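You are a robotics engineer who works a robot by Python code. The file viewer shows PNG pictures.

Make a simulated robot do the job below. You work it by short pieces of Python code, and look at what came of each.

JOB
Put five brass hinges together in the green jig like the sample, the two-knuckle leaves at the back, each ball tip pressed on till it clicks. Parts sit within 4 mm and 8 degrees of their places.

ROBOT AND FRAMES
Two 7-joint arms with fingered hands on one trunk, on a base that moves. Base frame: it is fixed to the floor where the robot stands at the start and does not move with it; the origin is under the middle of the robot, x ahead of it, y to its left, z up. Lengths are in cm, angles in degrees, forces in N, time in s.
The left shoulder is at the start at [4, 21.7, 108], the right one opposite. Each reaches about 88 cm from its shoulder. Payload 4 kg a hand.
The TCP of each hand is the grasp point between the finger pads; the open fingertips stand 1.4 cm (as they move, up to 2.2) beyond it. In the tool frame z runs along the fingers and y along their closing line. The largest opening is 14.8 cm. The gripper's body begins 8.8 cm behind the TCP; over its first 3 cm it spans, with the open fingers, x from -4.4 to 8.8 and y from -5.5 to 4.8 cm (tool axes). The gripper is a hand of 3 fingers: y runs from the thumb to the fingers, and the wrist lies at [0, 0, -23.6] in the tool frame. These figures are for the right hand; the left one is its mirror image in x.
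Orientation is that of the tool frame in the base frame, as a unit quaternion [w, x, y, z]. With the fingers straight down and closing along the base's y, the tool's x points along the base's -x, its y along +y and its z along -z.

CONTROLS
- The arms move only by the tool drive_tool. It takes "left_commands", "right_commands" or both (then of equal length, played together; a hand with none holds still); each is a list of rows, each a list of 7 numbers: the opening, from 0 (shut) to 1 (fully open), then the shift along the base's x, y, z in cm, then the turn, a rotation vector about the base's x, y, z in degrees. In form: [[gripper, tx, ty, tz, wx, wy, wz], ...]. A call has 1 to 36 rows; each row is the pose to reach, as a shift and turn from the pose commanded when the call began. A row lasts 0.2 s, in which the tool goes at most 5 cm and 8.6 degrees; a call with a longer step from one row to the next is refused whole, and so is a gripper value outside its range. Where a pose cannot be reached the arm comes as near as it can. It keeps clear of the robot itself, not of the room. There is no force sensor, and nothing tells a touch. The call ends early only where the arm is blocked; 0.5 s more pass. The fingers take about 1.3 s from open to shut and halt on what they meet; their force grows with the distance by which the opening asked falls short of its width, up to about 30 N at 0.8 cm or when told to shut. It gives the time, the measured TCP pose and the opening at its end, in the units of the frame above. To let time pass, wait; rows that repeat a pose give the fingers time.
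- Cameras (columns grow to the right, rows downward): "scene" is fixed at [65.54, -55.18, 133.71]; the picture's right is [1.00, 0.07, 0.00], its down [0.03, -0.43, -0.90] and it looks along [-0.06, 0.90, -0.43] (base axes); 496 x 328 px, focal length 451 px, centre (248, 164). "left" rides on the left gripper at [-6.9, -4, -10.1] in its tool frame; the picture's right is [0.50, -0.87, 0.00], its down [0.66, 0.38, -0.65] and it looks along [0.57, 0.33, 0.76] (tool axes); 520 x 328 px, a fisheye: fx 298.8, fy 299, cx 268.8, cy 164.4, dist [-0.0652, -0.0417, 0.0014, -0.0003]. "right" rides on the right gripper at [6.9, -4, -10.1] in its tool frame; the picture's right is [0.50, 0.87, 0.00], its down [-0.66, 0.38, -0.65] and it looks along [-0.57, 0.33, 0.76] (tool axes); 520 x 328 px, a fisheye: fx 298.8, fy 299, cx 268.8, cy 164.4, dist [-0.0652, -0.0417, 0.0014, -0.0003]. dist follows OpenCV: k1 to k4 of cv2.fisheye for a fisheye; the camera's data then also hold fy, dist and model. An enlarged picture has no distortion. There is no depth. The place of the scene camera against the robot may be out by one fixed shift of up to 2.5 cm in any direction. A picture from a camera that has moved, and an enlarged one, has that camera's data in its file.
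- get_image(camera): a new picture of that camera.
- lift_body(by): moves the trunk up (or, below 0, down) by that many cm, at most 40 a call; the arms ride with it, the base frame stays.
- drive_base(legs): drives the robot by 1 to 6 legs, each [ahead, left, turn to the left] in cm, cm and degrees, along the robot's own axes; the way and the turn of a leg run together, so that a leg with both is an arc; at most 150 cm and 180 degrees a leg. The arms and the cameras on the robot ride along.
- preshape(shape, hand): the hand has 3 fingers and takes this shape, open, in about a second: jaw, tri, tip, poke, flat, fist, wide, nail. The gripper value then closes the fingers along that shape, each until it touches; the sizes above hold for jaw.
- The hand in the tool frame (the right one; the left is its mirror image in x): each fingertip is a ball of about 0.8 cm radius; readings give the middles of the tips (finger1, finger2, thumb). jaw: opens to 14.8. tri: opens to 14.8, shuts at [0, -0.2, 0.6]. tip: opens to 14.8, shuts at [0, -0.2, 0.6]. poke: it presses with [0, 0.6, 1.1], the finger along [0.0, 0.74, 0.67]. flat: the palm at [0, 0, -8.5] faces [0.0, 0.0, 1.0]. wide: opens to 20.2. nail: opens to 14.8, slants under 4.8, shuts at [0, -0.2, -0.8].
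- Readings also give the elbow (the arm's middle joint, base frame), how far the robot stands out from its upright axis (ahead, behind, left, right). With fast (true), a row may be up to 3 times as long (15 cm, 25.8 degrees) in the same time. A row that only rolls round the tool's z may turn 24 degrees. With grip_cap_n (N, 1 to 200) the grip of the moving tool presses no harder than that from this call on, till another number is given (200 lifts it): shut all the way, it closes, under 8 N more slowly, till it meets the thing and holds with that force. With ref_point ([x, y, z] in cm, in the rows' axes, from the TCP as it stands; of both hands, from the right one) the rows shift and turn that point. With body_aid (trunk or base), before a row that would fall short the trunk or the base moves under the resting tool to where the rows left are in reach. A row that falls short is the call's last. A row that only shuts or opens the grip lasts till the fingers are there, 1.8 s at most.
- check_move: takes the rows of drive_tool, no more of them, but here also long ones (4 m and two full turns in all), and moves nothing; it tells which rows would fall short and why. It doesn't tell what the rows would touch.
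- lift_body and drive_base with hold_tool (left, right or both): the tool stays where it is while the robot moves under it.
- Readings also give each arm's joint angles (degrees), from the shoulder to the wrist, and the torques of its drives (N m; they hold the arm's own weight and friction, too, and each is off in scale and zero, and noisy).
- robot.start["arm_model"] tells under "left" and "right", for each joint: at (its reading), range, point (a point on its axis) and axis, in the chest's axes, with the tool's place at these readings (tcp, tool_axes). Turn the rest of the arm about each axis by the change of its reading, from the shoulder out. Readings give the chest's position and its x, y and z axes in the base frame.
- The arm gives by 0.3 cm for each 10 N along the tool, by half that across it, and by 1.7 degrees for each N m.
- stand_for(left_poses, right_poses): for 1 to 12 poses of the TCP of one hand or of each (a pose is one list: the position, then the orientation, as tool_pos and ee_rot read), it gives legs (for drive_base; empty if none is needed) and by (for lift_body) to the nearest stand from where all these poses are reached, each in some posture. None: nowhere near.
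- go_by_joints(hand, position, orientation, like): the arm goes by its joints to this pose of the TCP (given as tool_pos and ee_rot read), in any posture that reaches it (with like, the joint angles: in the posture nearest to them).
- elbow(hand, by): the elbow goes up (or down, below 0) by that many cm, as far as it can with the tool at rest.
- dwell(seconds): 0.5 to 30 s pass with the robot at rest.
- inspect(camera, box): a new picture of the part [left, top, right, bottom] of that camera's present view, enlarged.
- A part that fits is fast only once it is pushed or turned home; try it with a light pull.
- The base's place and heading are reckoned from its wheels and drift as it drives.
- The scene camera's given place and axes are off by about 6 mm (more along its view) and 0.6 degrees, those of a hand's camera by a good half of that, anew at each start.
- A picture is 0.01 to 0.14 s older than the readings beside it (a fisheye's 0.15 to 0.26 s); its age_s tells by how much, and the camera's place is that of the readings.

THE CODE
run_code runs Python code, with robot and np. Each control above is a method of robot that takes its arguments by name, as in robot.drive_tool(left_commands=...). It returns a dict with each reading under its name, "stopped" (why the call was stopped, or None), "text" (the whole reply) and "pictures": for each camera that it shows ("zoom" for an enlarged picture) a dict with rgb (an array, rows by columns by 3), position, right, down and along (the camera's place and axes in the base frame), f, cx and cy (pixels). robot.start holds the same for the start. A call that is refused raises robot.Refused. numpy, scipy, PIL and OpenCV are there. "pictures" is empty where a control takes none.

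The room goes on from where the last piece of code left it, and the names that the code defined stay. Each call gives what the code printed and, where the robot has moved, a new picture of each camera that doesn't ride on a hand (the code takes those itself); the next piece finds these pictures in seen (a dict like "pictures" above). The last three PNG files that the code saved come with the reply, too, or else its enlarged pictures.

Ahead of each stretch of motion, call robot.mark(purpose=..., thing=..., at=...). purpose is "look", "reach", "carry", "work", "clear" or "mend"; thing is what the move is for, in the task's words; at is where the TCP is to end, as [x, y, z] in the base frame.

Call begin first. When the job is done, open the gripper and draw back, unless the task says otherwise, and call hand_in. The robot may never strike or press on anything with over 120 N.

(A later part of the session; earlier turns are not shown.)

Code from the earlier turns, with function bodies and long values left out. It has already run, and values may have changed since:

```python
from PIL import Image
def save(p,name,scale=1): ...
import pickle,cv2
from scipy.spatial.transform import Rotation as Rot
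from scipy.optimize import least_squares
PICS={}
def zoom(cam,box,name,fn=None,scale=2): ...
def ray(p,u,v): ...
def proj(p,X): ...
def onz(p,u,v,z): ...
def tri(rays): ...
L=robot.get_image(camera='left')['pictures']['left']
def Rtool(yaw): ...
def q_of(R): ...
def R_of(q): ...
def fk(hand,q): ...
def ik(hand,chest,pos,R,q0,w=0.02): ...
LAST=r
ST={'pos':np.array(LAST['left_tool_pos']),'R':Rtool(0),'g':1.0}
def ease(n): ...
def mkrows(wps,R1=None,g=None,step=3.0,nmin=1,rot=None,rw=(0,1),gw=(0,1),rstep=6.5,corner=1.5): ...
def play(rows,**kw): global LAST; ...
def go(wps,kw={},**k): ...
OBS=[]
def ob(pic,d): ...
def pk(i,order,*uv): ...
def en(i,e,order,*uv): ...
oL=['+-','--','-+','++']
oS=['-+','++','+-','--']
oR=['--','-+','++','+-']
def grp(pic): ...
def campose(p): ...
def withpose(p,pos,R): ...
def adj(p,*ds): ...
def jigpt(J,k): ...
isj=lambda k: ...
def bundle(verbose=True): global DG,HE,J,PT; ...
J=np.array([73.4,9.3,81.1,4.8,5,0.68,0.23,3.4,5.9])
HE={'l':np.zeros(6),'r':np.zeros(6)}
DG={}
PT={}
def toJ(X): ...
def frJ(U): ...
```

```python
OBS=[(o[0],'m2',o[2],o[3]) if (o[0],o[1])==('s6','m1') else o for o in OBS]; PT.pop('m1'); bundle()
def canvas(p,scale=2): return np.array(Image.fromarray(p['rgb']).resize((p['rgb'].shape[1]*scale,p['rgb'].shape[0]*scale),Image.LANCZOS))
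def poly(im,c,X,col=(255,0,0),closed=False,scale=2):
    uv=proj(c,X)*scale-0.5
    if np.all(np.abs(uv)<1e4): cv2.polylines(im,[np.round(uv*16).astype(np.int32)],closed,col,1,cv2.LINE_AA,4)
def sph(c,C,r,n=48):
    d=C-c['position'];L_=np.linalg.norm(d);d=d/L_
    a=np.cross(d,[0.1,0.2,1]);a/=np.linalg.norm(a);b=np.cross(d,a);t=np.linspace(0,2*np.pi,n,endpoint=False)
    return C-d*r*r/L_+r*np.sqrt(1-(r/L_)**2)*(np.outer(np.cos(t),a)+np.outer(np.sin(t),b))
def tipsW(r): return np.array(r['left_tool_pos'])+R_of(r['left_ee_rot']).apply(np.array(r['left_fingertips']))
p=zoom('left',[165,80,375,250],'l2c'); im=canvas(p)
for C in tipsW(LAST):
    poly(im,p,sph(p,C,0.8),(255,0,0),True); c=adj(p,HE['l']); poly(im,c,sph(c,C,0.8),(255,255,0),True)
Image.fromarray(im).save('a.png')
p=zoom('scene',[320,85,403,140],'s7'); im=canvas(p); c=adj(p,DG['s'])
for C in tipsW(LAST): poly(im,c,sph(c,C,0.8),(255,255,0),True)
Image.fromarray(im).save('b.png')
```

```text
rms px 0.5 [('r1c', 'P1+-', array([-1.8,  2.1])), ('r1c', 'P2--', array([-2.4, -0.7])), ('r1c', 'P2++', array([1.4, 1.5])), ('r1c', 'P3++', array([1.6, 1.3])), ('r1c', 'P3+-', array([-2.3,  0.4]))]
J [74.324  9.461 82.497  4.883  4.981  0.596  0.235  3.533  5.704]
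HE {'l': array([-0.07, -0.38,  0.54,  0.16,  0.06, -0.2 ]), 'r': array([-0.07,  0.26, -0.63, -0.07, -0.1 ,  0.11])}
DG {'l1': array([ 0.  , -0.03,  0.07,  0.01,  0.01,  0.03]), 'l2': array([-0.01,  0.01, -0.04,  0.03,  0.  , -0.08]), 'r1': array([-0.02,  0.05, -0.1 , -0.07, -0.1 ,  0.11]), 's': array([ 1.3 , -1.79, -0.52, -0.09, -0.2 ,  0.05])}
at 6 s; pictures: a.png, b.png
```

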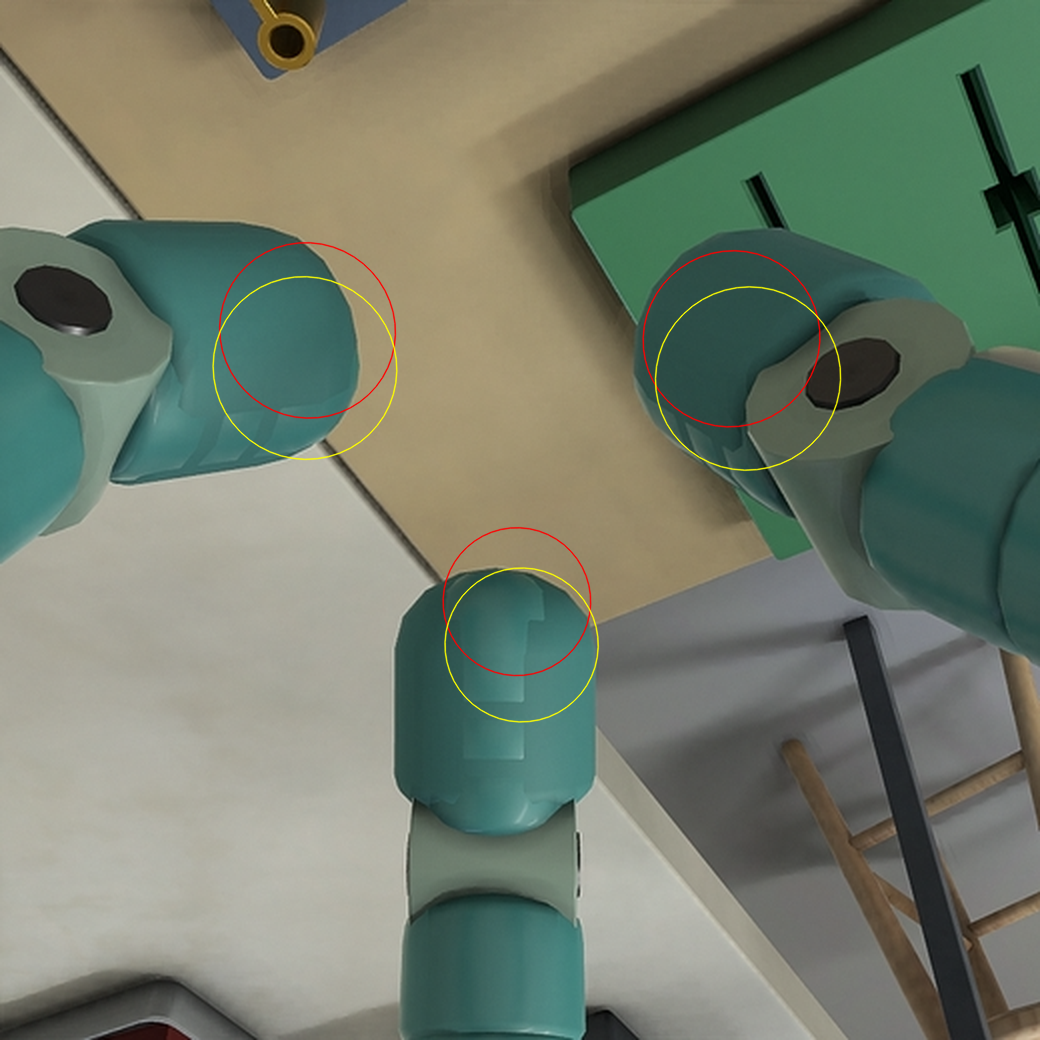

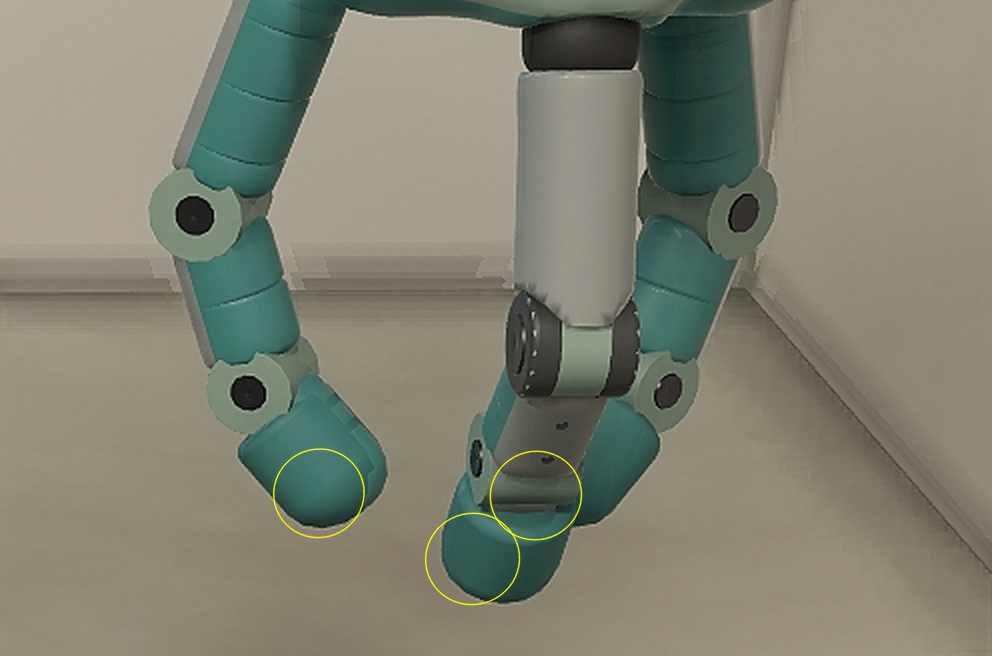

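```python
for rd,pn in [(robot.start,None),(LAST,'l2c')]:
    p=L if pn is None else PICS[pn]
    pos,R=campose(p);Rt=R_of(rd['left_ee_rot']); print(Rt.inv().apply(pos-rd['left_tool_pos']).round(3),(Rt.inv()*R).as_matrix().T.round(4).tolist())
p=zoom('left',[60,110,150,200],'l2d','a.png')
p=zoom('left',[300,90,390,180],'l2e','b.png')
p=zoom('left',[130,80,220,170],'l2f','c.png')
```

```text
[-6.96  -3.93  -9.888] [[0.4994, -0.8664, 0.0045], [0.6563, 0.3749, -0.6548], [0.5656, 0.3299, 0.7558]]
[-6.984 -3.955 -9.917] [[0.501, -0.8655, -0.0004], [0.6548, 0.3793, -0.6537], [0.5659, 0.3272, 0.7567]]
at 6 s; pictures: a.png, b.png, c.png
```

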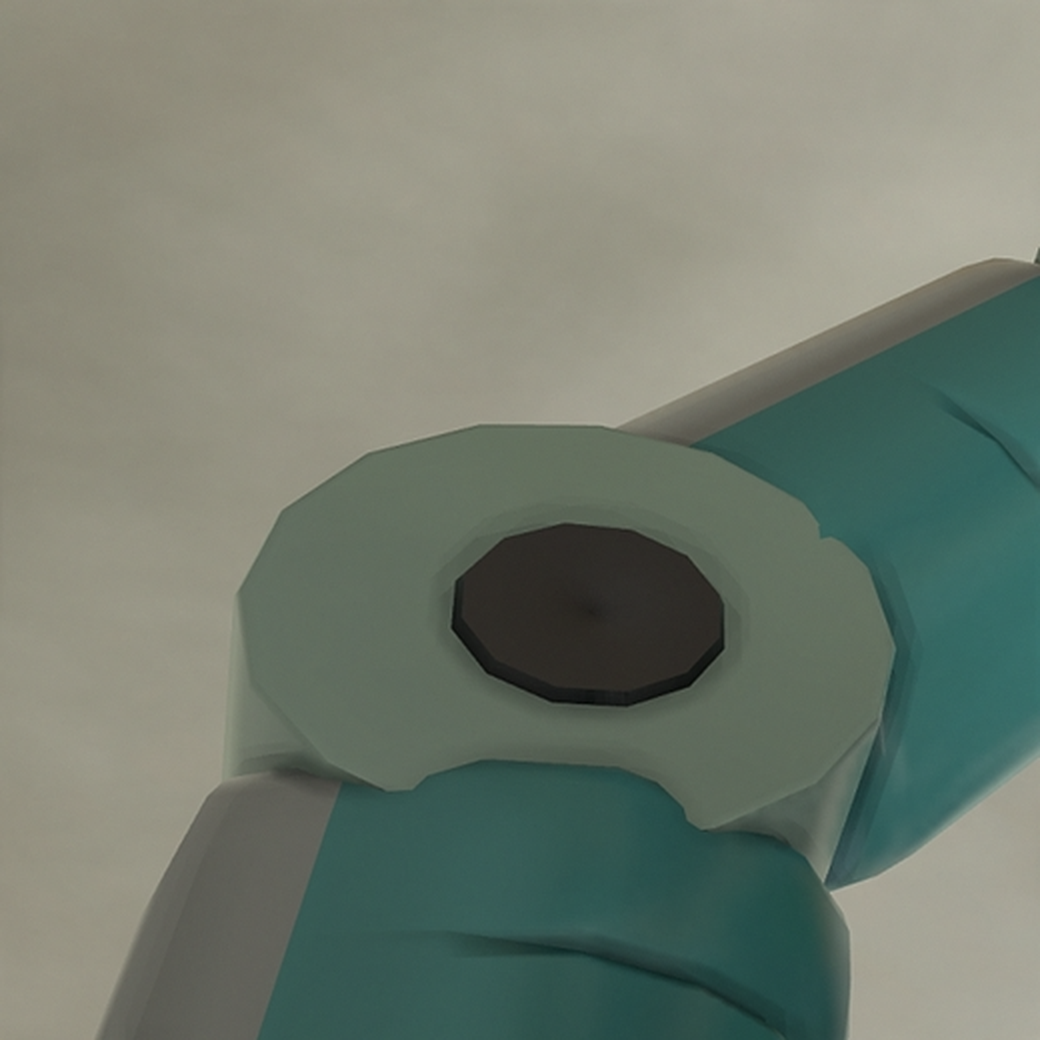

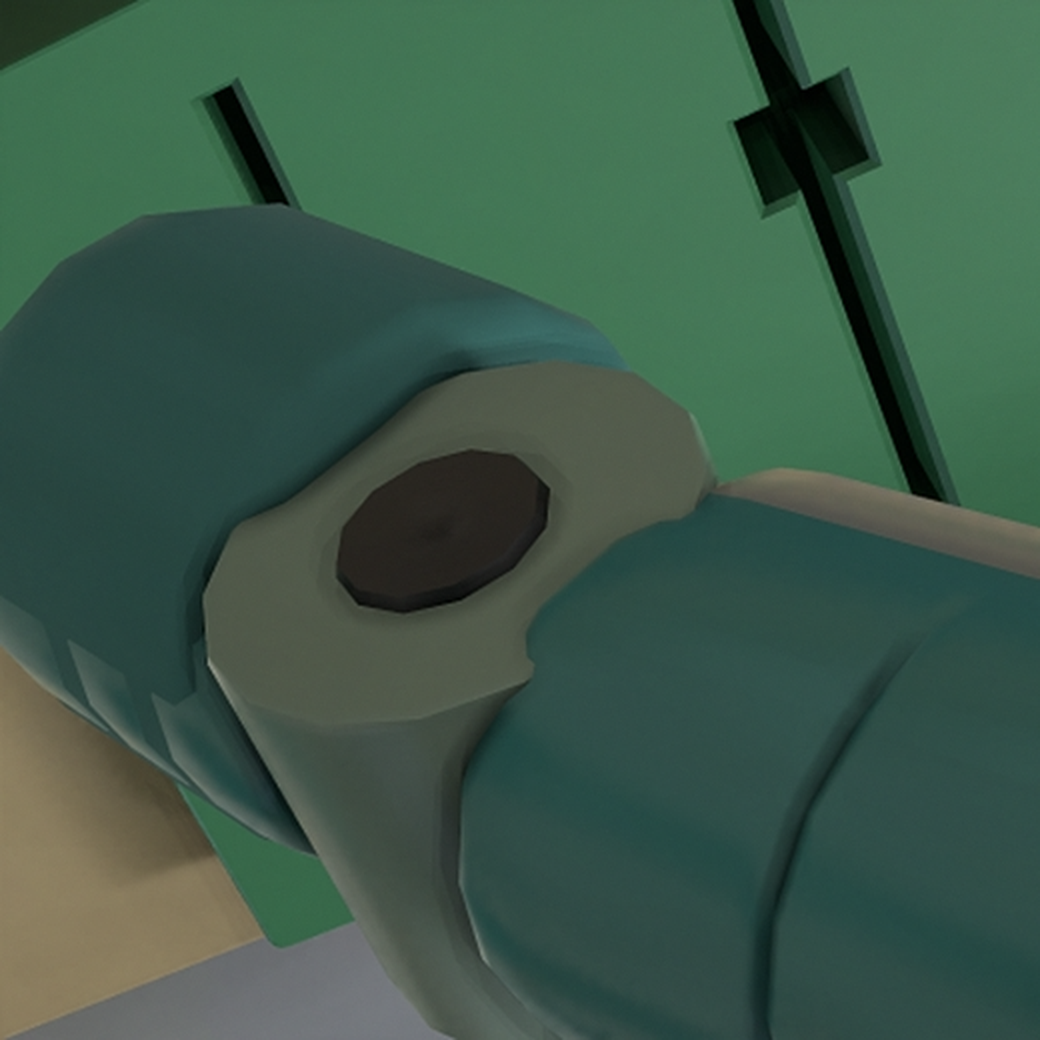

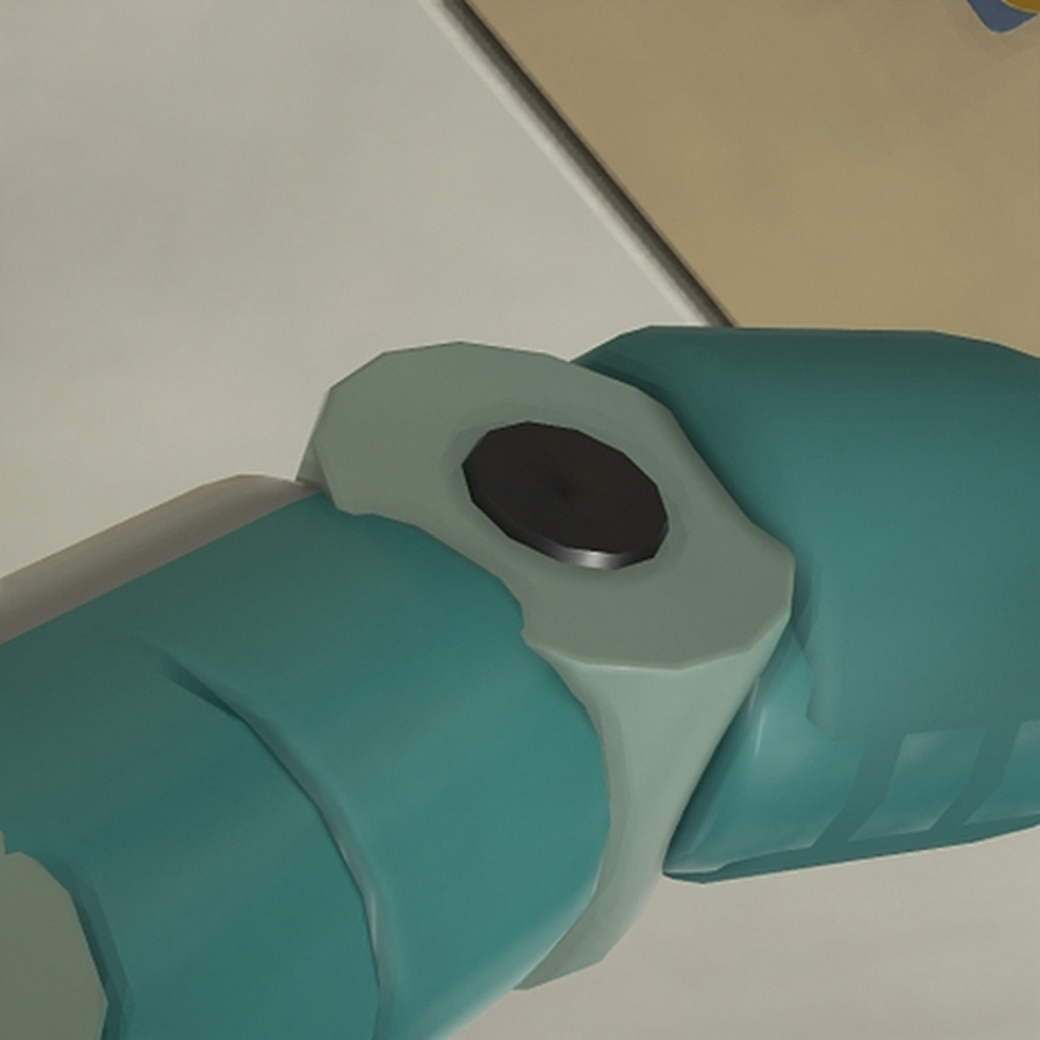

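```python
_al=np.array([0.5662,0.3269,0.7566]);_al/=np.linalg.norm(_al);_ri=np.array([0.5,-0.8660254,0]);_do=np.cross(_al,_ri)
MR=Rot.from_matrix(np.array([_ri,_do,_al]).T); MP=np.array([-6.93,-4.0,-10.1])
def tool_from_cam(c):
    pos,R=campose(c); Rt=R*MR.inv(); return pos-Rt.apply(MP),Rt
FD={'1':np.array([-.8660254,.5,0]),'2':np.array([.8660254,.5,0]),'t':np.array([0,-1.,0])}
def fpt(F,fi,j,side):
    r,z,w=F[:3] if j=='d' else F[3:6]
    d=FD[fi]; n=np.array([-d[1],d[0],0]); return d*r+n*side*w+np.array([0,0,z])
FOBS=[('l2d','1','m',1,591,609),('l2f','1','d',1,565,487),('l2e','t','d',-1,437,528),
('s7','2','d',-1,247.5,392),('s7','2','m',-1,194,215),('s7','1','d',1,668.5,391),('s7','1','m',1,743.5,212),('s7','t','d',1,476,459)]
ob('l2e',{**pk(4,oL,(848,66),(883,165),(762,220),(726,121)),**en(5,'E','-+',(239,77),(192,101))})
FG=np.array([3.7,-1.1,0.95,4.8,-4.3,1.0])
def bundle():
    global J,HE,DG,PT,FG
    groups=sorted({grp(o[0]) for o in OBS}); names=sorted({o[1] for o in OBS if not isj(o[1])})
    X0=[]
    for n in names:
        X0.append(PT[n] if n in PT else tri([ray(PICS[o[0]],o[2],o[3]) for o in OBS if o[1]==n])[0])
    x0=np.r_[J,HE['l'],HE['r'],FG,np.concatenate([DG.get(g,np.zeros(6)) for g in groups]),np.ravel(X0)]
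    bypic={}
    for o in OBS: bypic.setdefault(o[0],[]).append(o)
    def un(x):
        return x[:9],{'l':x[9:15],'r':x[15:21]},x[21:27],dict(zip(groups,x[27:27+6*len(groups)].reshape(-1,6))),dict(zip(names,x[27+6*len(groups):].reshape(-1,3)))
    def f(x,det=False):
        J_,H,F,D,P=un(x); res=[];info=[]
        cam=lambda pic: adj(PICS[pic],D['s']) if pic[0]=='s' else adj(PICS[pic],D[grp(pic)],H[pic[0]])
        for pic,os_ in bypic.items():
            X=np.array([jigpt(J_,o[1]) if isj(o[1]) else P[o[1]] for o in os_])
            e=proj(cam(pic),X)-np.array([o[2:] for o in os_]); res.append(e.ravel()/0.6); info+=[(pic,o[1],ee) for o,ee in zip(os_,e)]
        tp,tR=tool_from_cam(adj(PICS['l2a'],D['l2']))
        for pic,fi,j,sd,u,v in FOBS:
            e=proj(cam(pic),tp+tR.apply(fpt(F,fi,j,sd)))[0]-[u/2,v/2]; res.append(e/(0.6 if pic[0]=='s' else 2)); info.append((pic,'f'+fi+j,e))
        e=proj(cam('l2c'),tp+tR.apply(fpt(F,'2','d',0)))[0][0]-493/2; res.append([e]); info.append(('l2c','far',np.array([e,0])))
        res.append([(F[1]+1.15)/0.15])
        if det: return info
        for h in 'lr': res.append(H[h]/np.array([.25,.25,.4,.3,.3,.3]))
        for g in groups: res.append(D[g]/(np.array([2,2,2,.6,.6,.6]) if g=='s' else np.array([.06,.06,.06,.15,.15,.15])*(2 if g[0]=='r' else 1)))
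        return np.concatenate(res)
    r=least_squares(f,x0,loss='soft_l1',f_scale=2,x_scale='jac'); J,HE,FG,DG,PT=un(r.x)
    info=f(r.x,True); e=np.array([i[2] for i in info])
    print('rms px',np.sqrt((e**2).mean()).round(2),[(i[0],i[1],i[2].round(1).tolist()) for i in info if np.linalg.norm(i[2])>1.8 or i[1][0]=='f'])
    print('J',J.round(3),'FG',FG.round(2)); print('HE',{k:v.round(2) for k,v in HE.items()}); print('DG',{k:v.round(2) for k,v in DG.items()})
bundle()
for k in PT:
    if k[0] in 'kcbps': print(k,PT[k].round(2),toJ(PT[k]).round(2))
def camW(pic):
    return adj(PICS[pic],DG['s']) if pic[0]=='s' else adj(PICS[pic],DG.get(grp(pic),np.zeros(6)),HE[pic[0]])
tp,tR=tool_from_cam(adj(PICS['l2a'],DG['l2'])); print(tp,np.degrees((tR*ST['R'].inv()).as_rotvec()))
for nm,fn in (('l2c','a.png'),('s7','b.png')):
    im=canvas(PICS[nm]); c=camW(nm)
    for d in FD.values(): poly(im,c,sph(c,tp+tR.apply(d*2.28+[0,0,0.6]),0.8),(255,255,0),True)
    Image.fromarray(im).save(fn)
```

```text
rms px 3.33 [('r1c', 'P1++', [0.0, 1.9]), ('r1c', 'P1+-', [-2.0, 2.2]), ('r1c', 'P2--', [-2.4, -0.8]), ('r1c', 'P2++', [1.4, 1.7]), ('r1c', 'P2+-', [-1.8, 0.6]), ('r1c', 'P3++', [1.5, 1.5]), ('r1c', 'P3+-', [-2.5, 0.5]), ('l2e', 'P4-+', [1.1, -2.1]), ('l2e', 'P4++', [1.9, 1.1]), ('l2d', 'f1m', [-0.5, 0.7]), ('l2f', 'f1d', [0.6, 9.0]), ('l2e', 'ftd', [2.7, -71.2]), ('s7', 'f2d', [1.3, -0.5]), ('s7', 'f2m', [0.3, 0.2]), ('s7', 'f1d', [-0.8, -1.2]), ('s7', 'f1m', [0.4, 0.2]), ('s7', 'ftd', [-5.9, 11.5]), ('l2c', 'far', [-9.7, 0.0])]
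J [74.003  9.234 82.406  4.803  4.966  0.6    0.237  3.515  5.679] FG [ 3.73 -1.24  1.04  5.   -4.35  1.14]
HE {'l': array([ 0.42, -0.35,  0.83,  0.22, -0.18, -0.29]), 'r': array([-0.11, -0.1 , -0.65, -0.06, -0.07,  0.17])}
DG {'l1': array([ 0.02, -0.04,  0.08,  0.05,  0.07,  0.09]), 'l2': array([-0.03,  0.04, -0.08,  0.04,  0.15,  0.04]), 'r1': array([-0.02, -0.02, -0.05, -0.06, -0.07,  0.17]), 's': array([ 0.97, -1.42, -0.27, -0.01, -0.15,  0.1 ])}
b0 [93.19  7.43 84.12] [18.97 -3.4   1.72]
b1 [92.82 16.17 84.08] [19.34  5.34  1.68]
b2 [92.73 19.48 84.07] [19.52  8.64  1.67]
b3 [90.31 29.57 84.06] [17.95 18.9   1.66]
b4 [89.65 33.52 83.99] [17.62 22.89  1.58]
ballS [74.02  9.19 88.37] [ 0.01 -0.05  5.97]
c0 [90.26  5.4  87.63] [15.87 -5.18  5.22]
c1 [89.93  9.09 87.64] [15.86 -1.48  5.24]
c2 [89.61 13.09 87.6 ] [15.88  2.53  5.2 ]
c3 [89.28 16.75 87.66] [15.86  6.21  5.25]
c5 [88.65 24.8  87.57] [15.9  14.28  5.16]
c6 [88.28 28.98 87.61] [15.88 18.48  5.21]
c7 [87.91 32.88 87.68] [15.84 22.4   5.27]
c8 [87.55 37.1  87.68] [15.83 26.64  5.27]
c9 [87.24 40.77 87.65] [15.83 30.31  5.25]
k0 [86.81  4.95 85.9 ] [12.41 -5.34  3.49]
k1 [86.5   8.69 87.75] [12.41 -1.59  5.34]
k2 [86.17 12.65 87.75] [12.41  2.38  5.35]
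k3 [85.83 16.39 85.92] [12.38  6.14  3.52]
k4 [85.55 20.87 85.79] [12.48 10.63  3.39]
k5 [85.23 24.45 85.8 ] [12.47 14.22  3.4 ]
k6 [84.91 28.63 87.63] [12.49 18.41  5.22]
k7 [84.57 32.59 87.64] [12.49 22.39  5.24]
k8 [84.19 36.7  85.8 ] [12.45 26.51  3.39]
k9 [83.91 40.47 87.69] [12.49 30.3   5.28]
p0 [93.11 25.44 87.24] [20.4  14.55  4.83]
p1 [92.76 29.43 87.21] [20.38 18.55  4.8 ]
p2 [92.58 33.16 87.2 ] [20.52 22.28  4.8 ]
p3 [92.11 37.3  87.25] [20.4  26.45  4.84]
p4 [91.56 41.22 87.22] [20.17 30.41  4.82]
sA [77.37  9.48 86.78] [ 3.37 -0.04  4.37]
sB [70.66  8.92 86.79] [-3.36 -0.03  4.39]
screwF [70.23 36.64 82.49] [-1.46 27.63  0.08]
screwN [72.76  6.29 82.54] [-1.48 -2.83  0.13]
[ 83.43990851  36.86777145 101.12480671] [-0.28927919  0.14020545  0.36722385]
at 6 s; pictures: a.png, b.png
```

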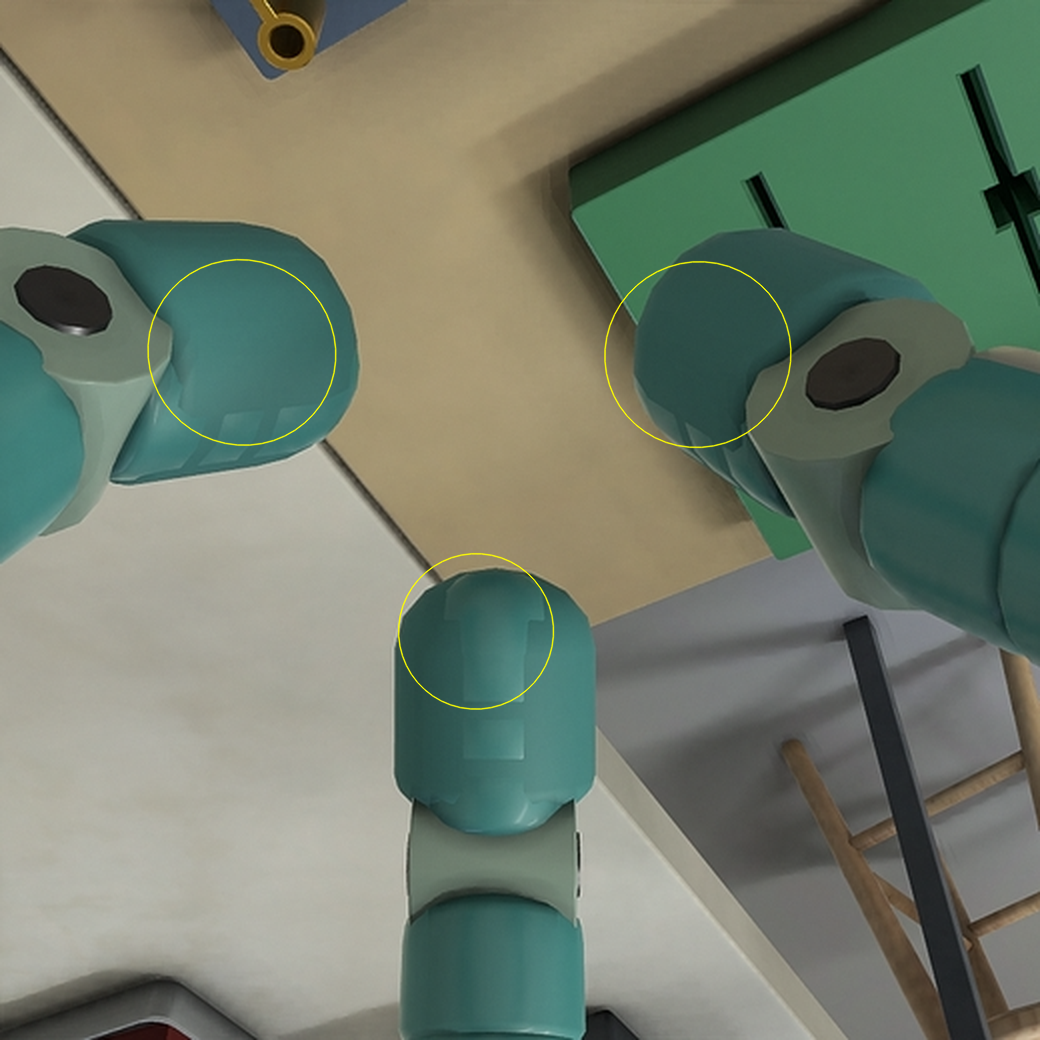

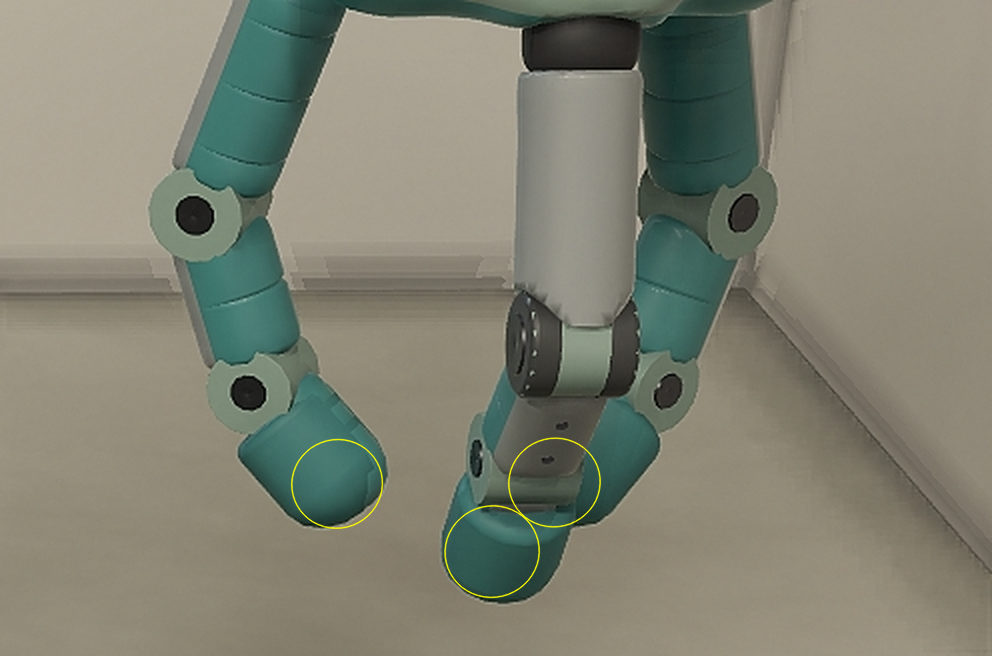

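```python
def fpt(F,fi,j,side):
    r,z,w=(F[6],F[7],F[2]) if fi=='t' else F[:3] if j=='d' else F[3:6]
    d=FD[fi]; n=np.array([-d[1],d[0],0]); return d*r+n*side*w+np.array([0,0,z])
FG=np.array([3.7,-1.1,0.95,4.8,-4.3,1.0,3.4,-1.4])
def bundle(quiet=False):
    global J,HE,DG,PT,FG
    groups=sorted({grp(o[0]) for o in OBS}); names=sorted({o[1] for o in OBS if not isj(o[1])})
    X0=[]
    for n in names:
        X0.append(PT[n] if n in PT else tri([ray(PICS[o[0]],o[2],o[3]) for o in OBS if o[1]==n])[0])
    x0=np.r_[J,HE['l'],HE['r'],FG,np.concatenate([DG.get(g,np.zeros(6)) for g in groups]),np.ravel(X0)]
    bypic={}
    for o in OBS: bypic.setdefault(o[0],[]).append(o)
    def un(x):
        return x[:9],{'l':x[9:15],'r':x[15:21]},x[21:29],dict(zip(groups,x[29:29+6*len(groups)].reshape(-1,6))),dict(zip(names,x[29+6*len(groups):].reshape(-1,3)))
    def f(x,det=False):
        J_,H,F,D,P=un(x); res=[];info=[]
        cam=lambda pic: adj(PICS[pic],D['s']) if pic[0]=='s' else adj(PICS[pic],D[grp(pic)],H[pic[0]])
        for pic,os_ in bypic.items():
            X=np.array([jigpt(J_,o[1]) if isj(o[1]) else P[o[1]] for o in os_])
            e=proj(cam(pic),X)-np.array([o[2:] for o in os_]); res.append(e.ravel()/0.6); info+=[(pic,o[1],ee) for o,ee in zip(os_,e)]
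        tp,tR=tool_from_cam(adj(PICS['l2a'],D['l2']))
        for pic,fi,j,sd,u,v in FOBS:
            e=proj(cam(pic),tp+tR.apply(fpt(F,fi,j,sd)))[0]-[u/2,v/2]; res.append(e/(0.6 if pic[0]=='s' else 2)); info.append((pic,'f'+fi+j,e))
        e=proj(cam('l2c'),tp+tR.apply(fpt(F,'2','d',0)))[0][0]-493/2; res.append([e]); info.append(('l2c','far',np.array([e,0])))
        res.append([(F[1]+1.2)/0.1])
        if det: return info
        for h in 'lr': res.append(H[h]/np.array([.25,.25,.4,.3,.3,.3]))
        for g in groups: res.append(D[g]/(np.array([2,2,2,.6,.6,.6]) if g=='s' else np.array([.06,.06,.06,.15,.15,.15])*(2 if g[0]=='r' else 1)))
        return np.concatenate(res)
    r=least_squares(f,x0,loss='soft_l1',f_scale=3,x_scale='jac'); J,HE,FG,DG,PT=un(r.x)
    info=f(r.x,True); e=np.array([i[2] for i in info])
    print('rms px',np.sqrt((e**2).mean()).round(2),[(i[0],i[1],i[2].round(1).tolist()) for i in info if (np.linalg.norm(i[2])>2.5 and i[0]!='r1c') or i[1][0]=='f'])
    print('J',J.round(3),'FG',FG.round(2)); print('HE',{k:v.round(2) for k,v in HE.items()}); print('DG',{k:v.round(2) for k,v in DG.items()})
bundle()
for k in ['k9','c9','m9','k8','c8','sA','sB']: print(k,PT[k].round(2),toJ(PT[k]).round(2))
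tp,tR=tool_from_cam(adj(PICS['l2a'],DG['l2'])); print(tp,np.degrees((tR*ST['R'].inv()).as_rotvec()))
for nm,fn in (('l2c','a.png'),('s7','b.png')):
    im=canvas(PICS[nm]); c=camW(nm)
    for d in FD.values(): poly(im,c,sph(c,tp+tR.apply(d*2.28+[0,0,0.6]),0.8),(255,255,0),True)
    Image.fromarray(im).save(fn)
```

```text
rms px 0.53 [('l2d', 'f1m', [-0.3, 0.2]), ('l2f', 'f1d', [-0.9, 0.7]), ('l2e', 'ftd', [0.2, -0.0]), ('s7', 'f2d', [0.2, 0.5]), ('s7', 'f2m', [0.3, 0.1]), ('s7', 'f1d', [-0.1, -0.2]), ('s7', 'f1m', [0.2, 0.1]), ('s7', 'ftd', [-0.4, -0.0]), ('l2c', 'far', [0.7, 0.0])]
J [74.062  9.392 82.332  5.035  4.983  0.602  0.238  3.529  5.699] FG [ 3.91 -1.22  0.82  5.16 -4.38  0.89  3.31 -1.64]
HE {'l': array([ 0.13, -0.22,  0.85,  0.29,  0.14, -0.36]), 'r': array([-0.09,  0.02, -0.64, -0.06, -0.01,  0.08])}
DG {'l1': array([ 0.01, -0.03,  0.06,  0.01,  0.02,  0.06]), 'l2': array([-0.02,  0.02, -0.05, -0.01, -0.02, -0.07]), 'r1': array([-0.02,  0.  , -0.05, -0.06, -0.  ,  0.08]), 's': array([ 1.26, -1.5 , -0.45, -0.03, -0.36,  0.  ])}
k9 [83.87 40.78 87.63] [12.53 30.41  5.3 ]
c9 [87.21 41.09 87.6 ] [15.88 30.42  5.27]
m9 [83.85 40.78 83.4 ] [12.51 30.41  1.07]
k8 [84.18 36.99 85.74] [12.5  26.6   3.41]
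c8 [87.54 37.41 87.62] [15.89 26.73  5.29]
sA [77.44  9.65 86.72] [ 3.38 -0.04  4.39]
sB [70.71  9.07 86.74] [-3.37 -0.03  4.4 ]
[ 83.44040191  36.90048356 101.10145691] [-0.08390074  0.09228363  0.3317679 ]
at 6 s; pictures: a.png, b.png
```

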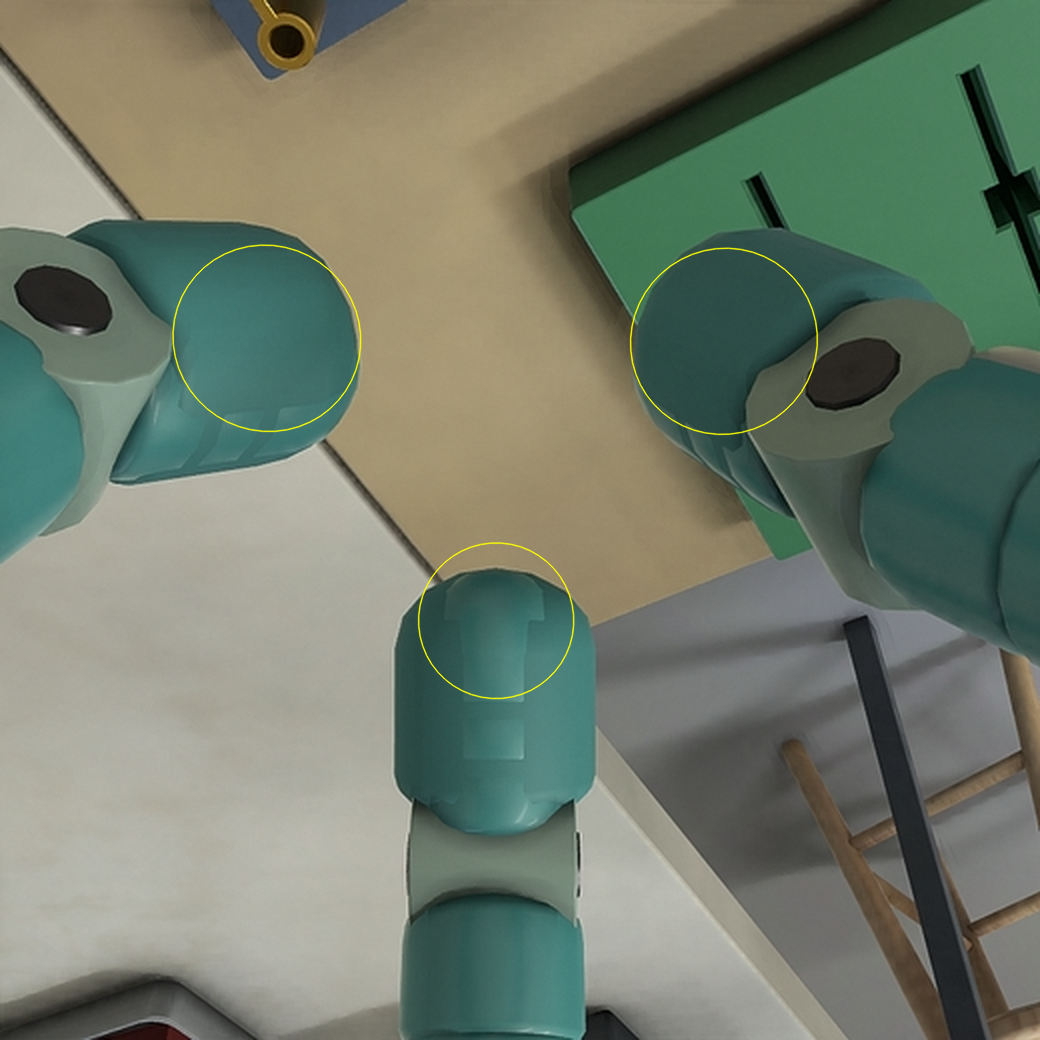

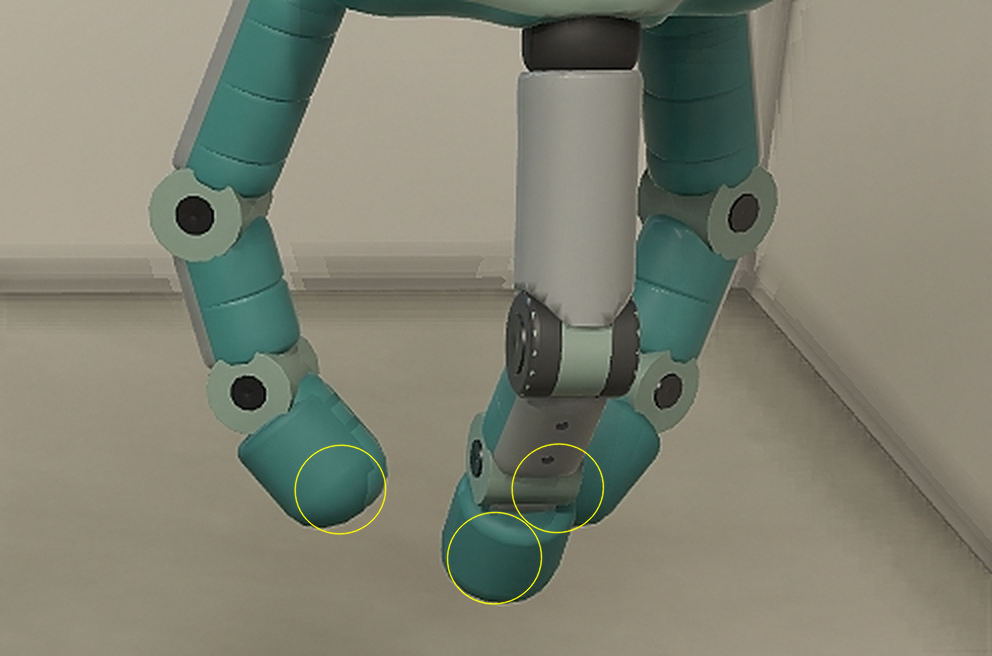

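```python
def toolnow(p): 
    return tool_from_cam(p)
OFF=np.array([-0.06,-0.10,0.10])
def Rz(a): return Rot.from_euler('z',a,degrees=True)
XK=2.28; YP=0.36
def leaf_grasp(k,ang,top,flip=False):
    """k: knuckle axis, ang: direction of the plate from the knuckle"""
    u=Rz(ang).apply([1,0,0]); v=Rz(ang).apply([0,1,0])
    p=np.array([k[0],k[1],top-0.3])+u*XK+v*YP*(-1 if flip else 1)
    return p
G=leaf_grasp(PT['k9'],5.2,87.62); print(G)
robot.mark(purpose='reach',thing='two-knuckle leaf',at=G.tolist())
r=go([G-OFF+[0,0,6],G-OFF+[0,0,2.4]],g=0.17,nmin=7,corner=3)
p=robot.get_image(camera='left')['pictures']['left']; PICS['L3']=p; save(p,'a.png',2)
tp,tR=tool_from_cam(p); print(tp-ST['pos'],np.degrees((tR*ST['R'].inv()).as_rotvec()))
p=zoom('left',[185,60,345,220],'l3a','b.png')
p=zoom('scene',[320,140,403,195],'s8','c.png')
```

```text
[86.1115211  41.34463574 87.32      ]
t=8.3 stop=None cmd=[86.17 41.44 89.62] read-cmd=[-0.38  0.09  0.23] rot=[-0.12  0.11  0.36] w=2.63 q=[ 104   56 -101   82 -118  111  -96]
[-0.34964671  0.11013534  0.04052891] [-0.22387281  0.1869159   0.25136419]
at 8 s; pictures: scene, a.png, b.png, c.png
```

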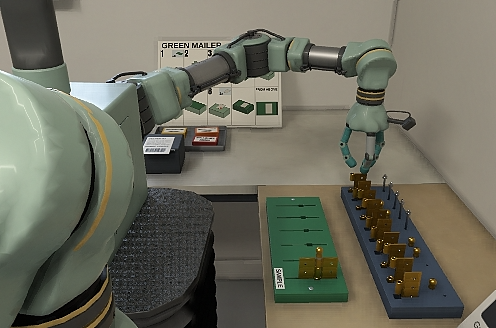

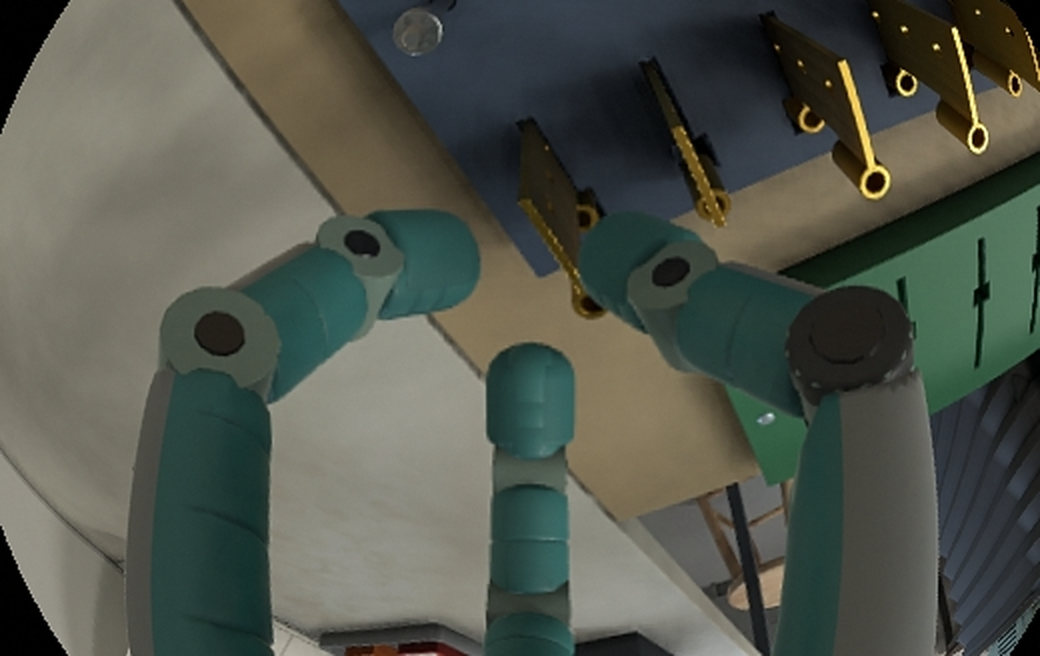

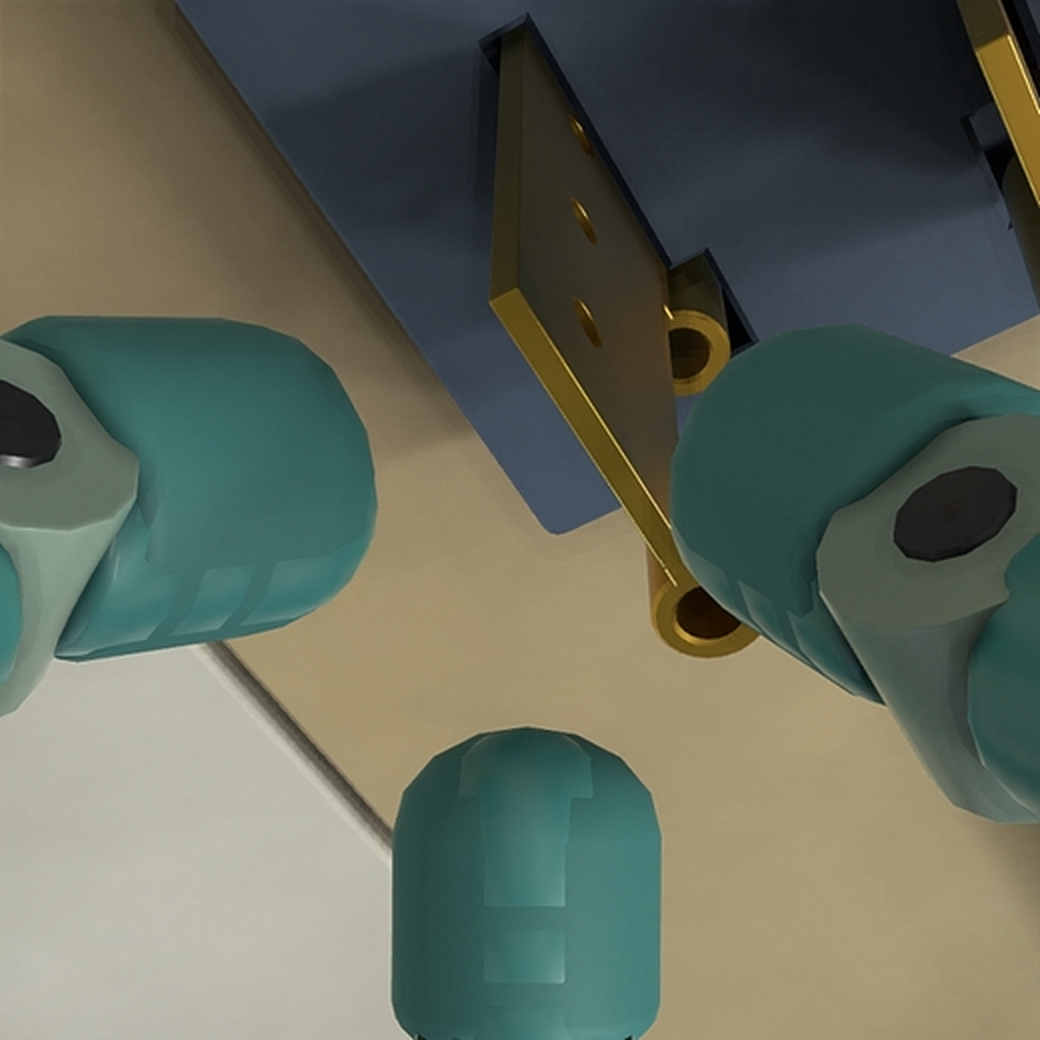

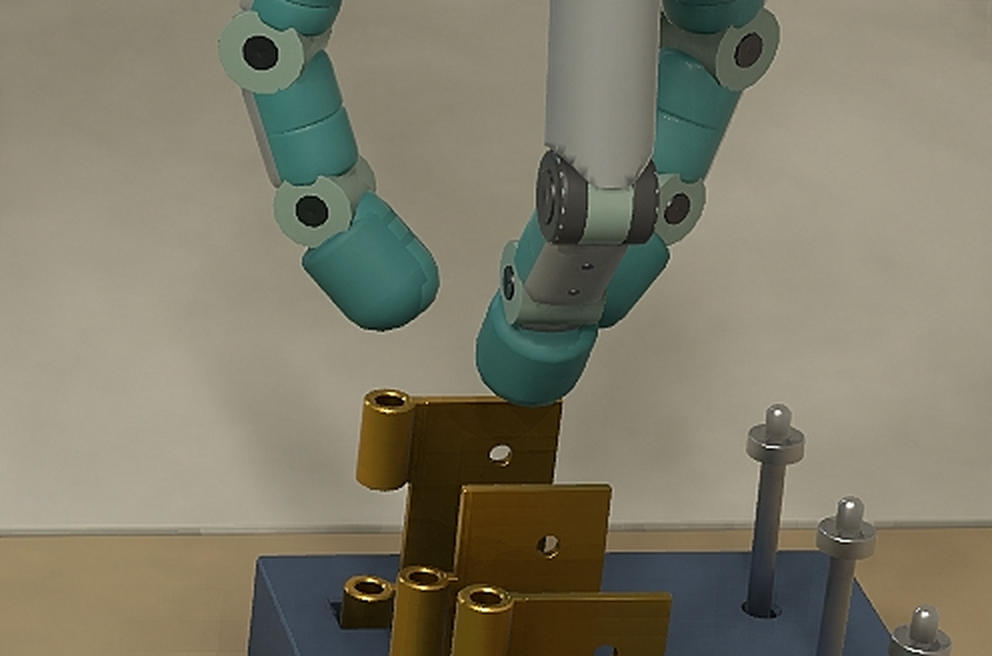

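```python
def mark(im,c,X,col=(255,0,0)):
    for u,v in proj(c,X)*2-0.5:
        if abs(u)<5000 and abs(v)<5000: cv2.drawMarker(im,(int(round(u)),int(round(v))),col,cv2.MARKER_CROSS,9,1)
def jig_outline(i):
    x,y,z,yaw,pitch,a,b,uA,uB=J
    P=[(uA,b),(a,b),(a,a),(-a,a),(-a,b),(-uB,b),(-uB,-b),(-a,-b),(-a,-a),(a,-a),(a,-b),(uA,-b)]
    return frJ([(u,v+i*pitch,0) for u,v in P])
for nm,box,fn in (('l3b',[370,15,510,110],'a.png'),('l3c',[365,100,515,220],'b.png')):
    p=zoom('left',box,nm); im=canvas(p); c=camW(nm); mark(im,c,np.array([PT[k] for k in PT]))
    Image.fromarray(im).save(fn)
c=camW('l3a'); print(proj(c,np.array([PT[k] for k in ('k9','m9','c9')]))*2)
```

```text
[[712.26809958 624.77222165]
 [681.8777413  360.29523123]
 [501.2137349  301.19605182]]
at 8 s; pictures: a.png, b.png
```

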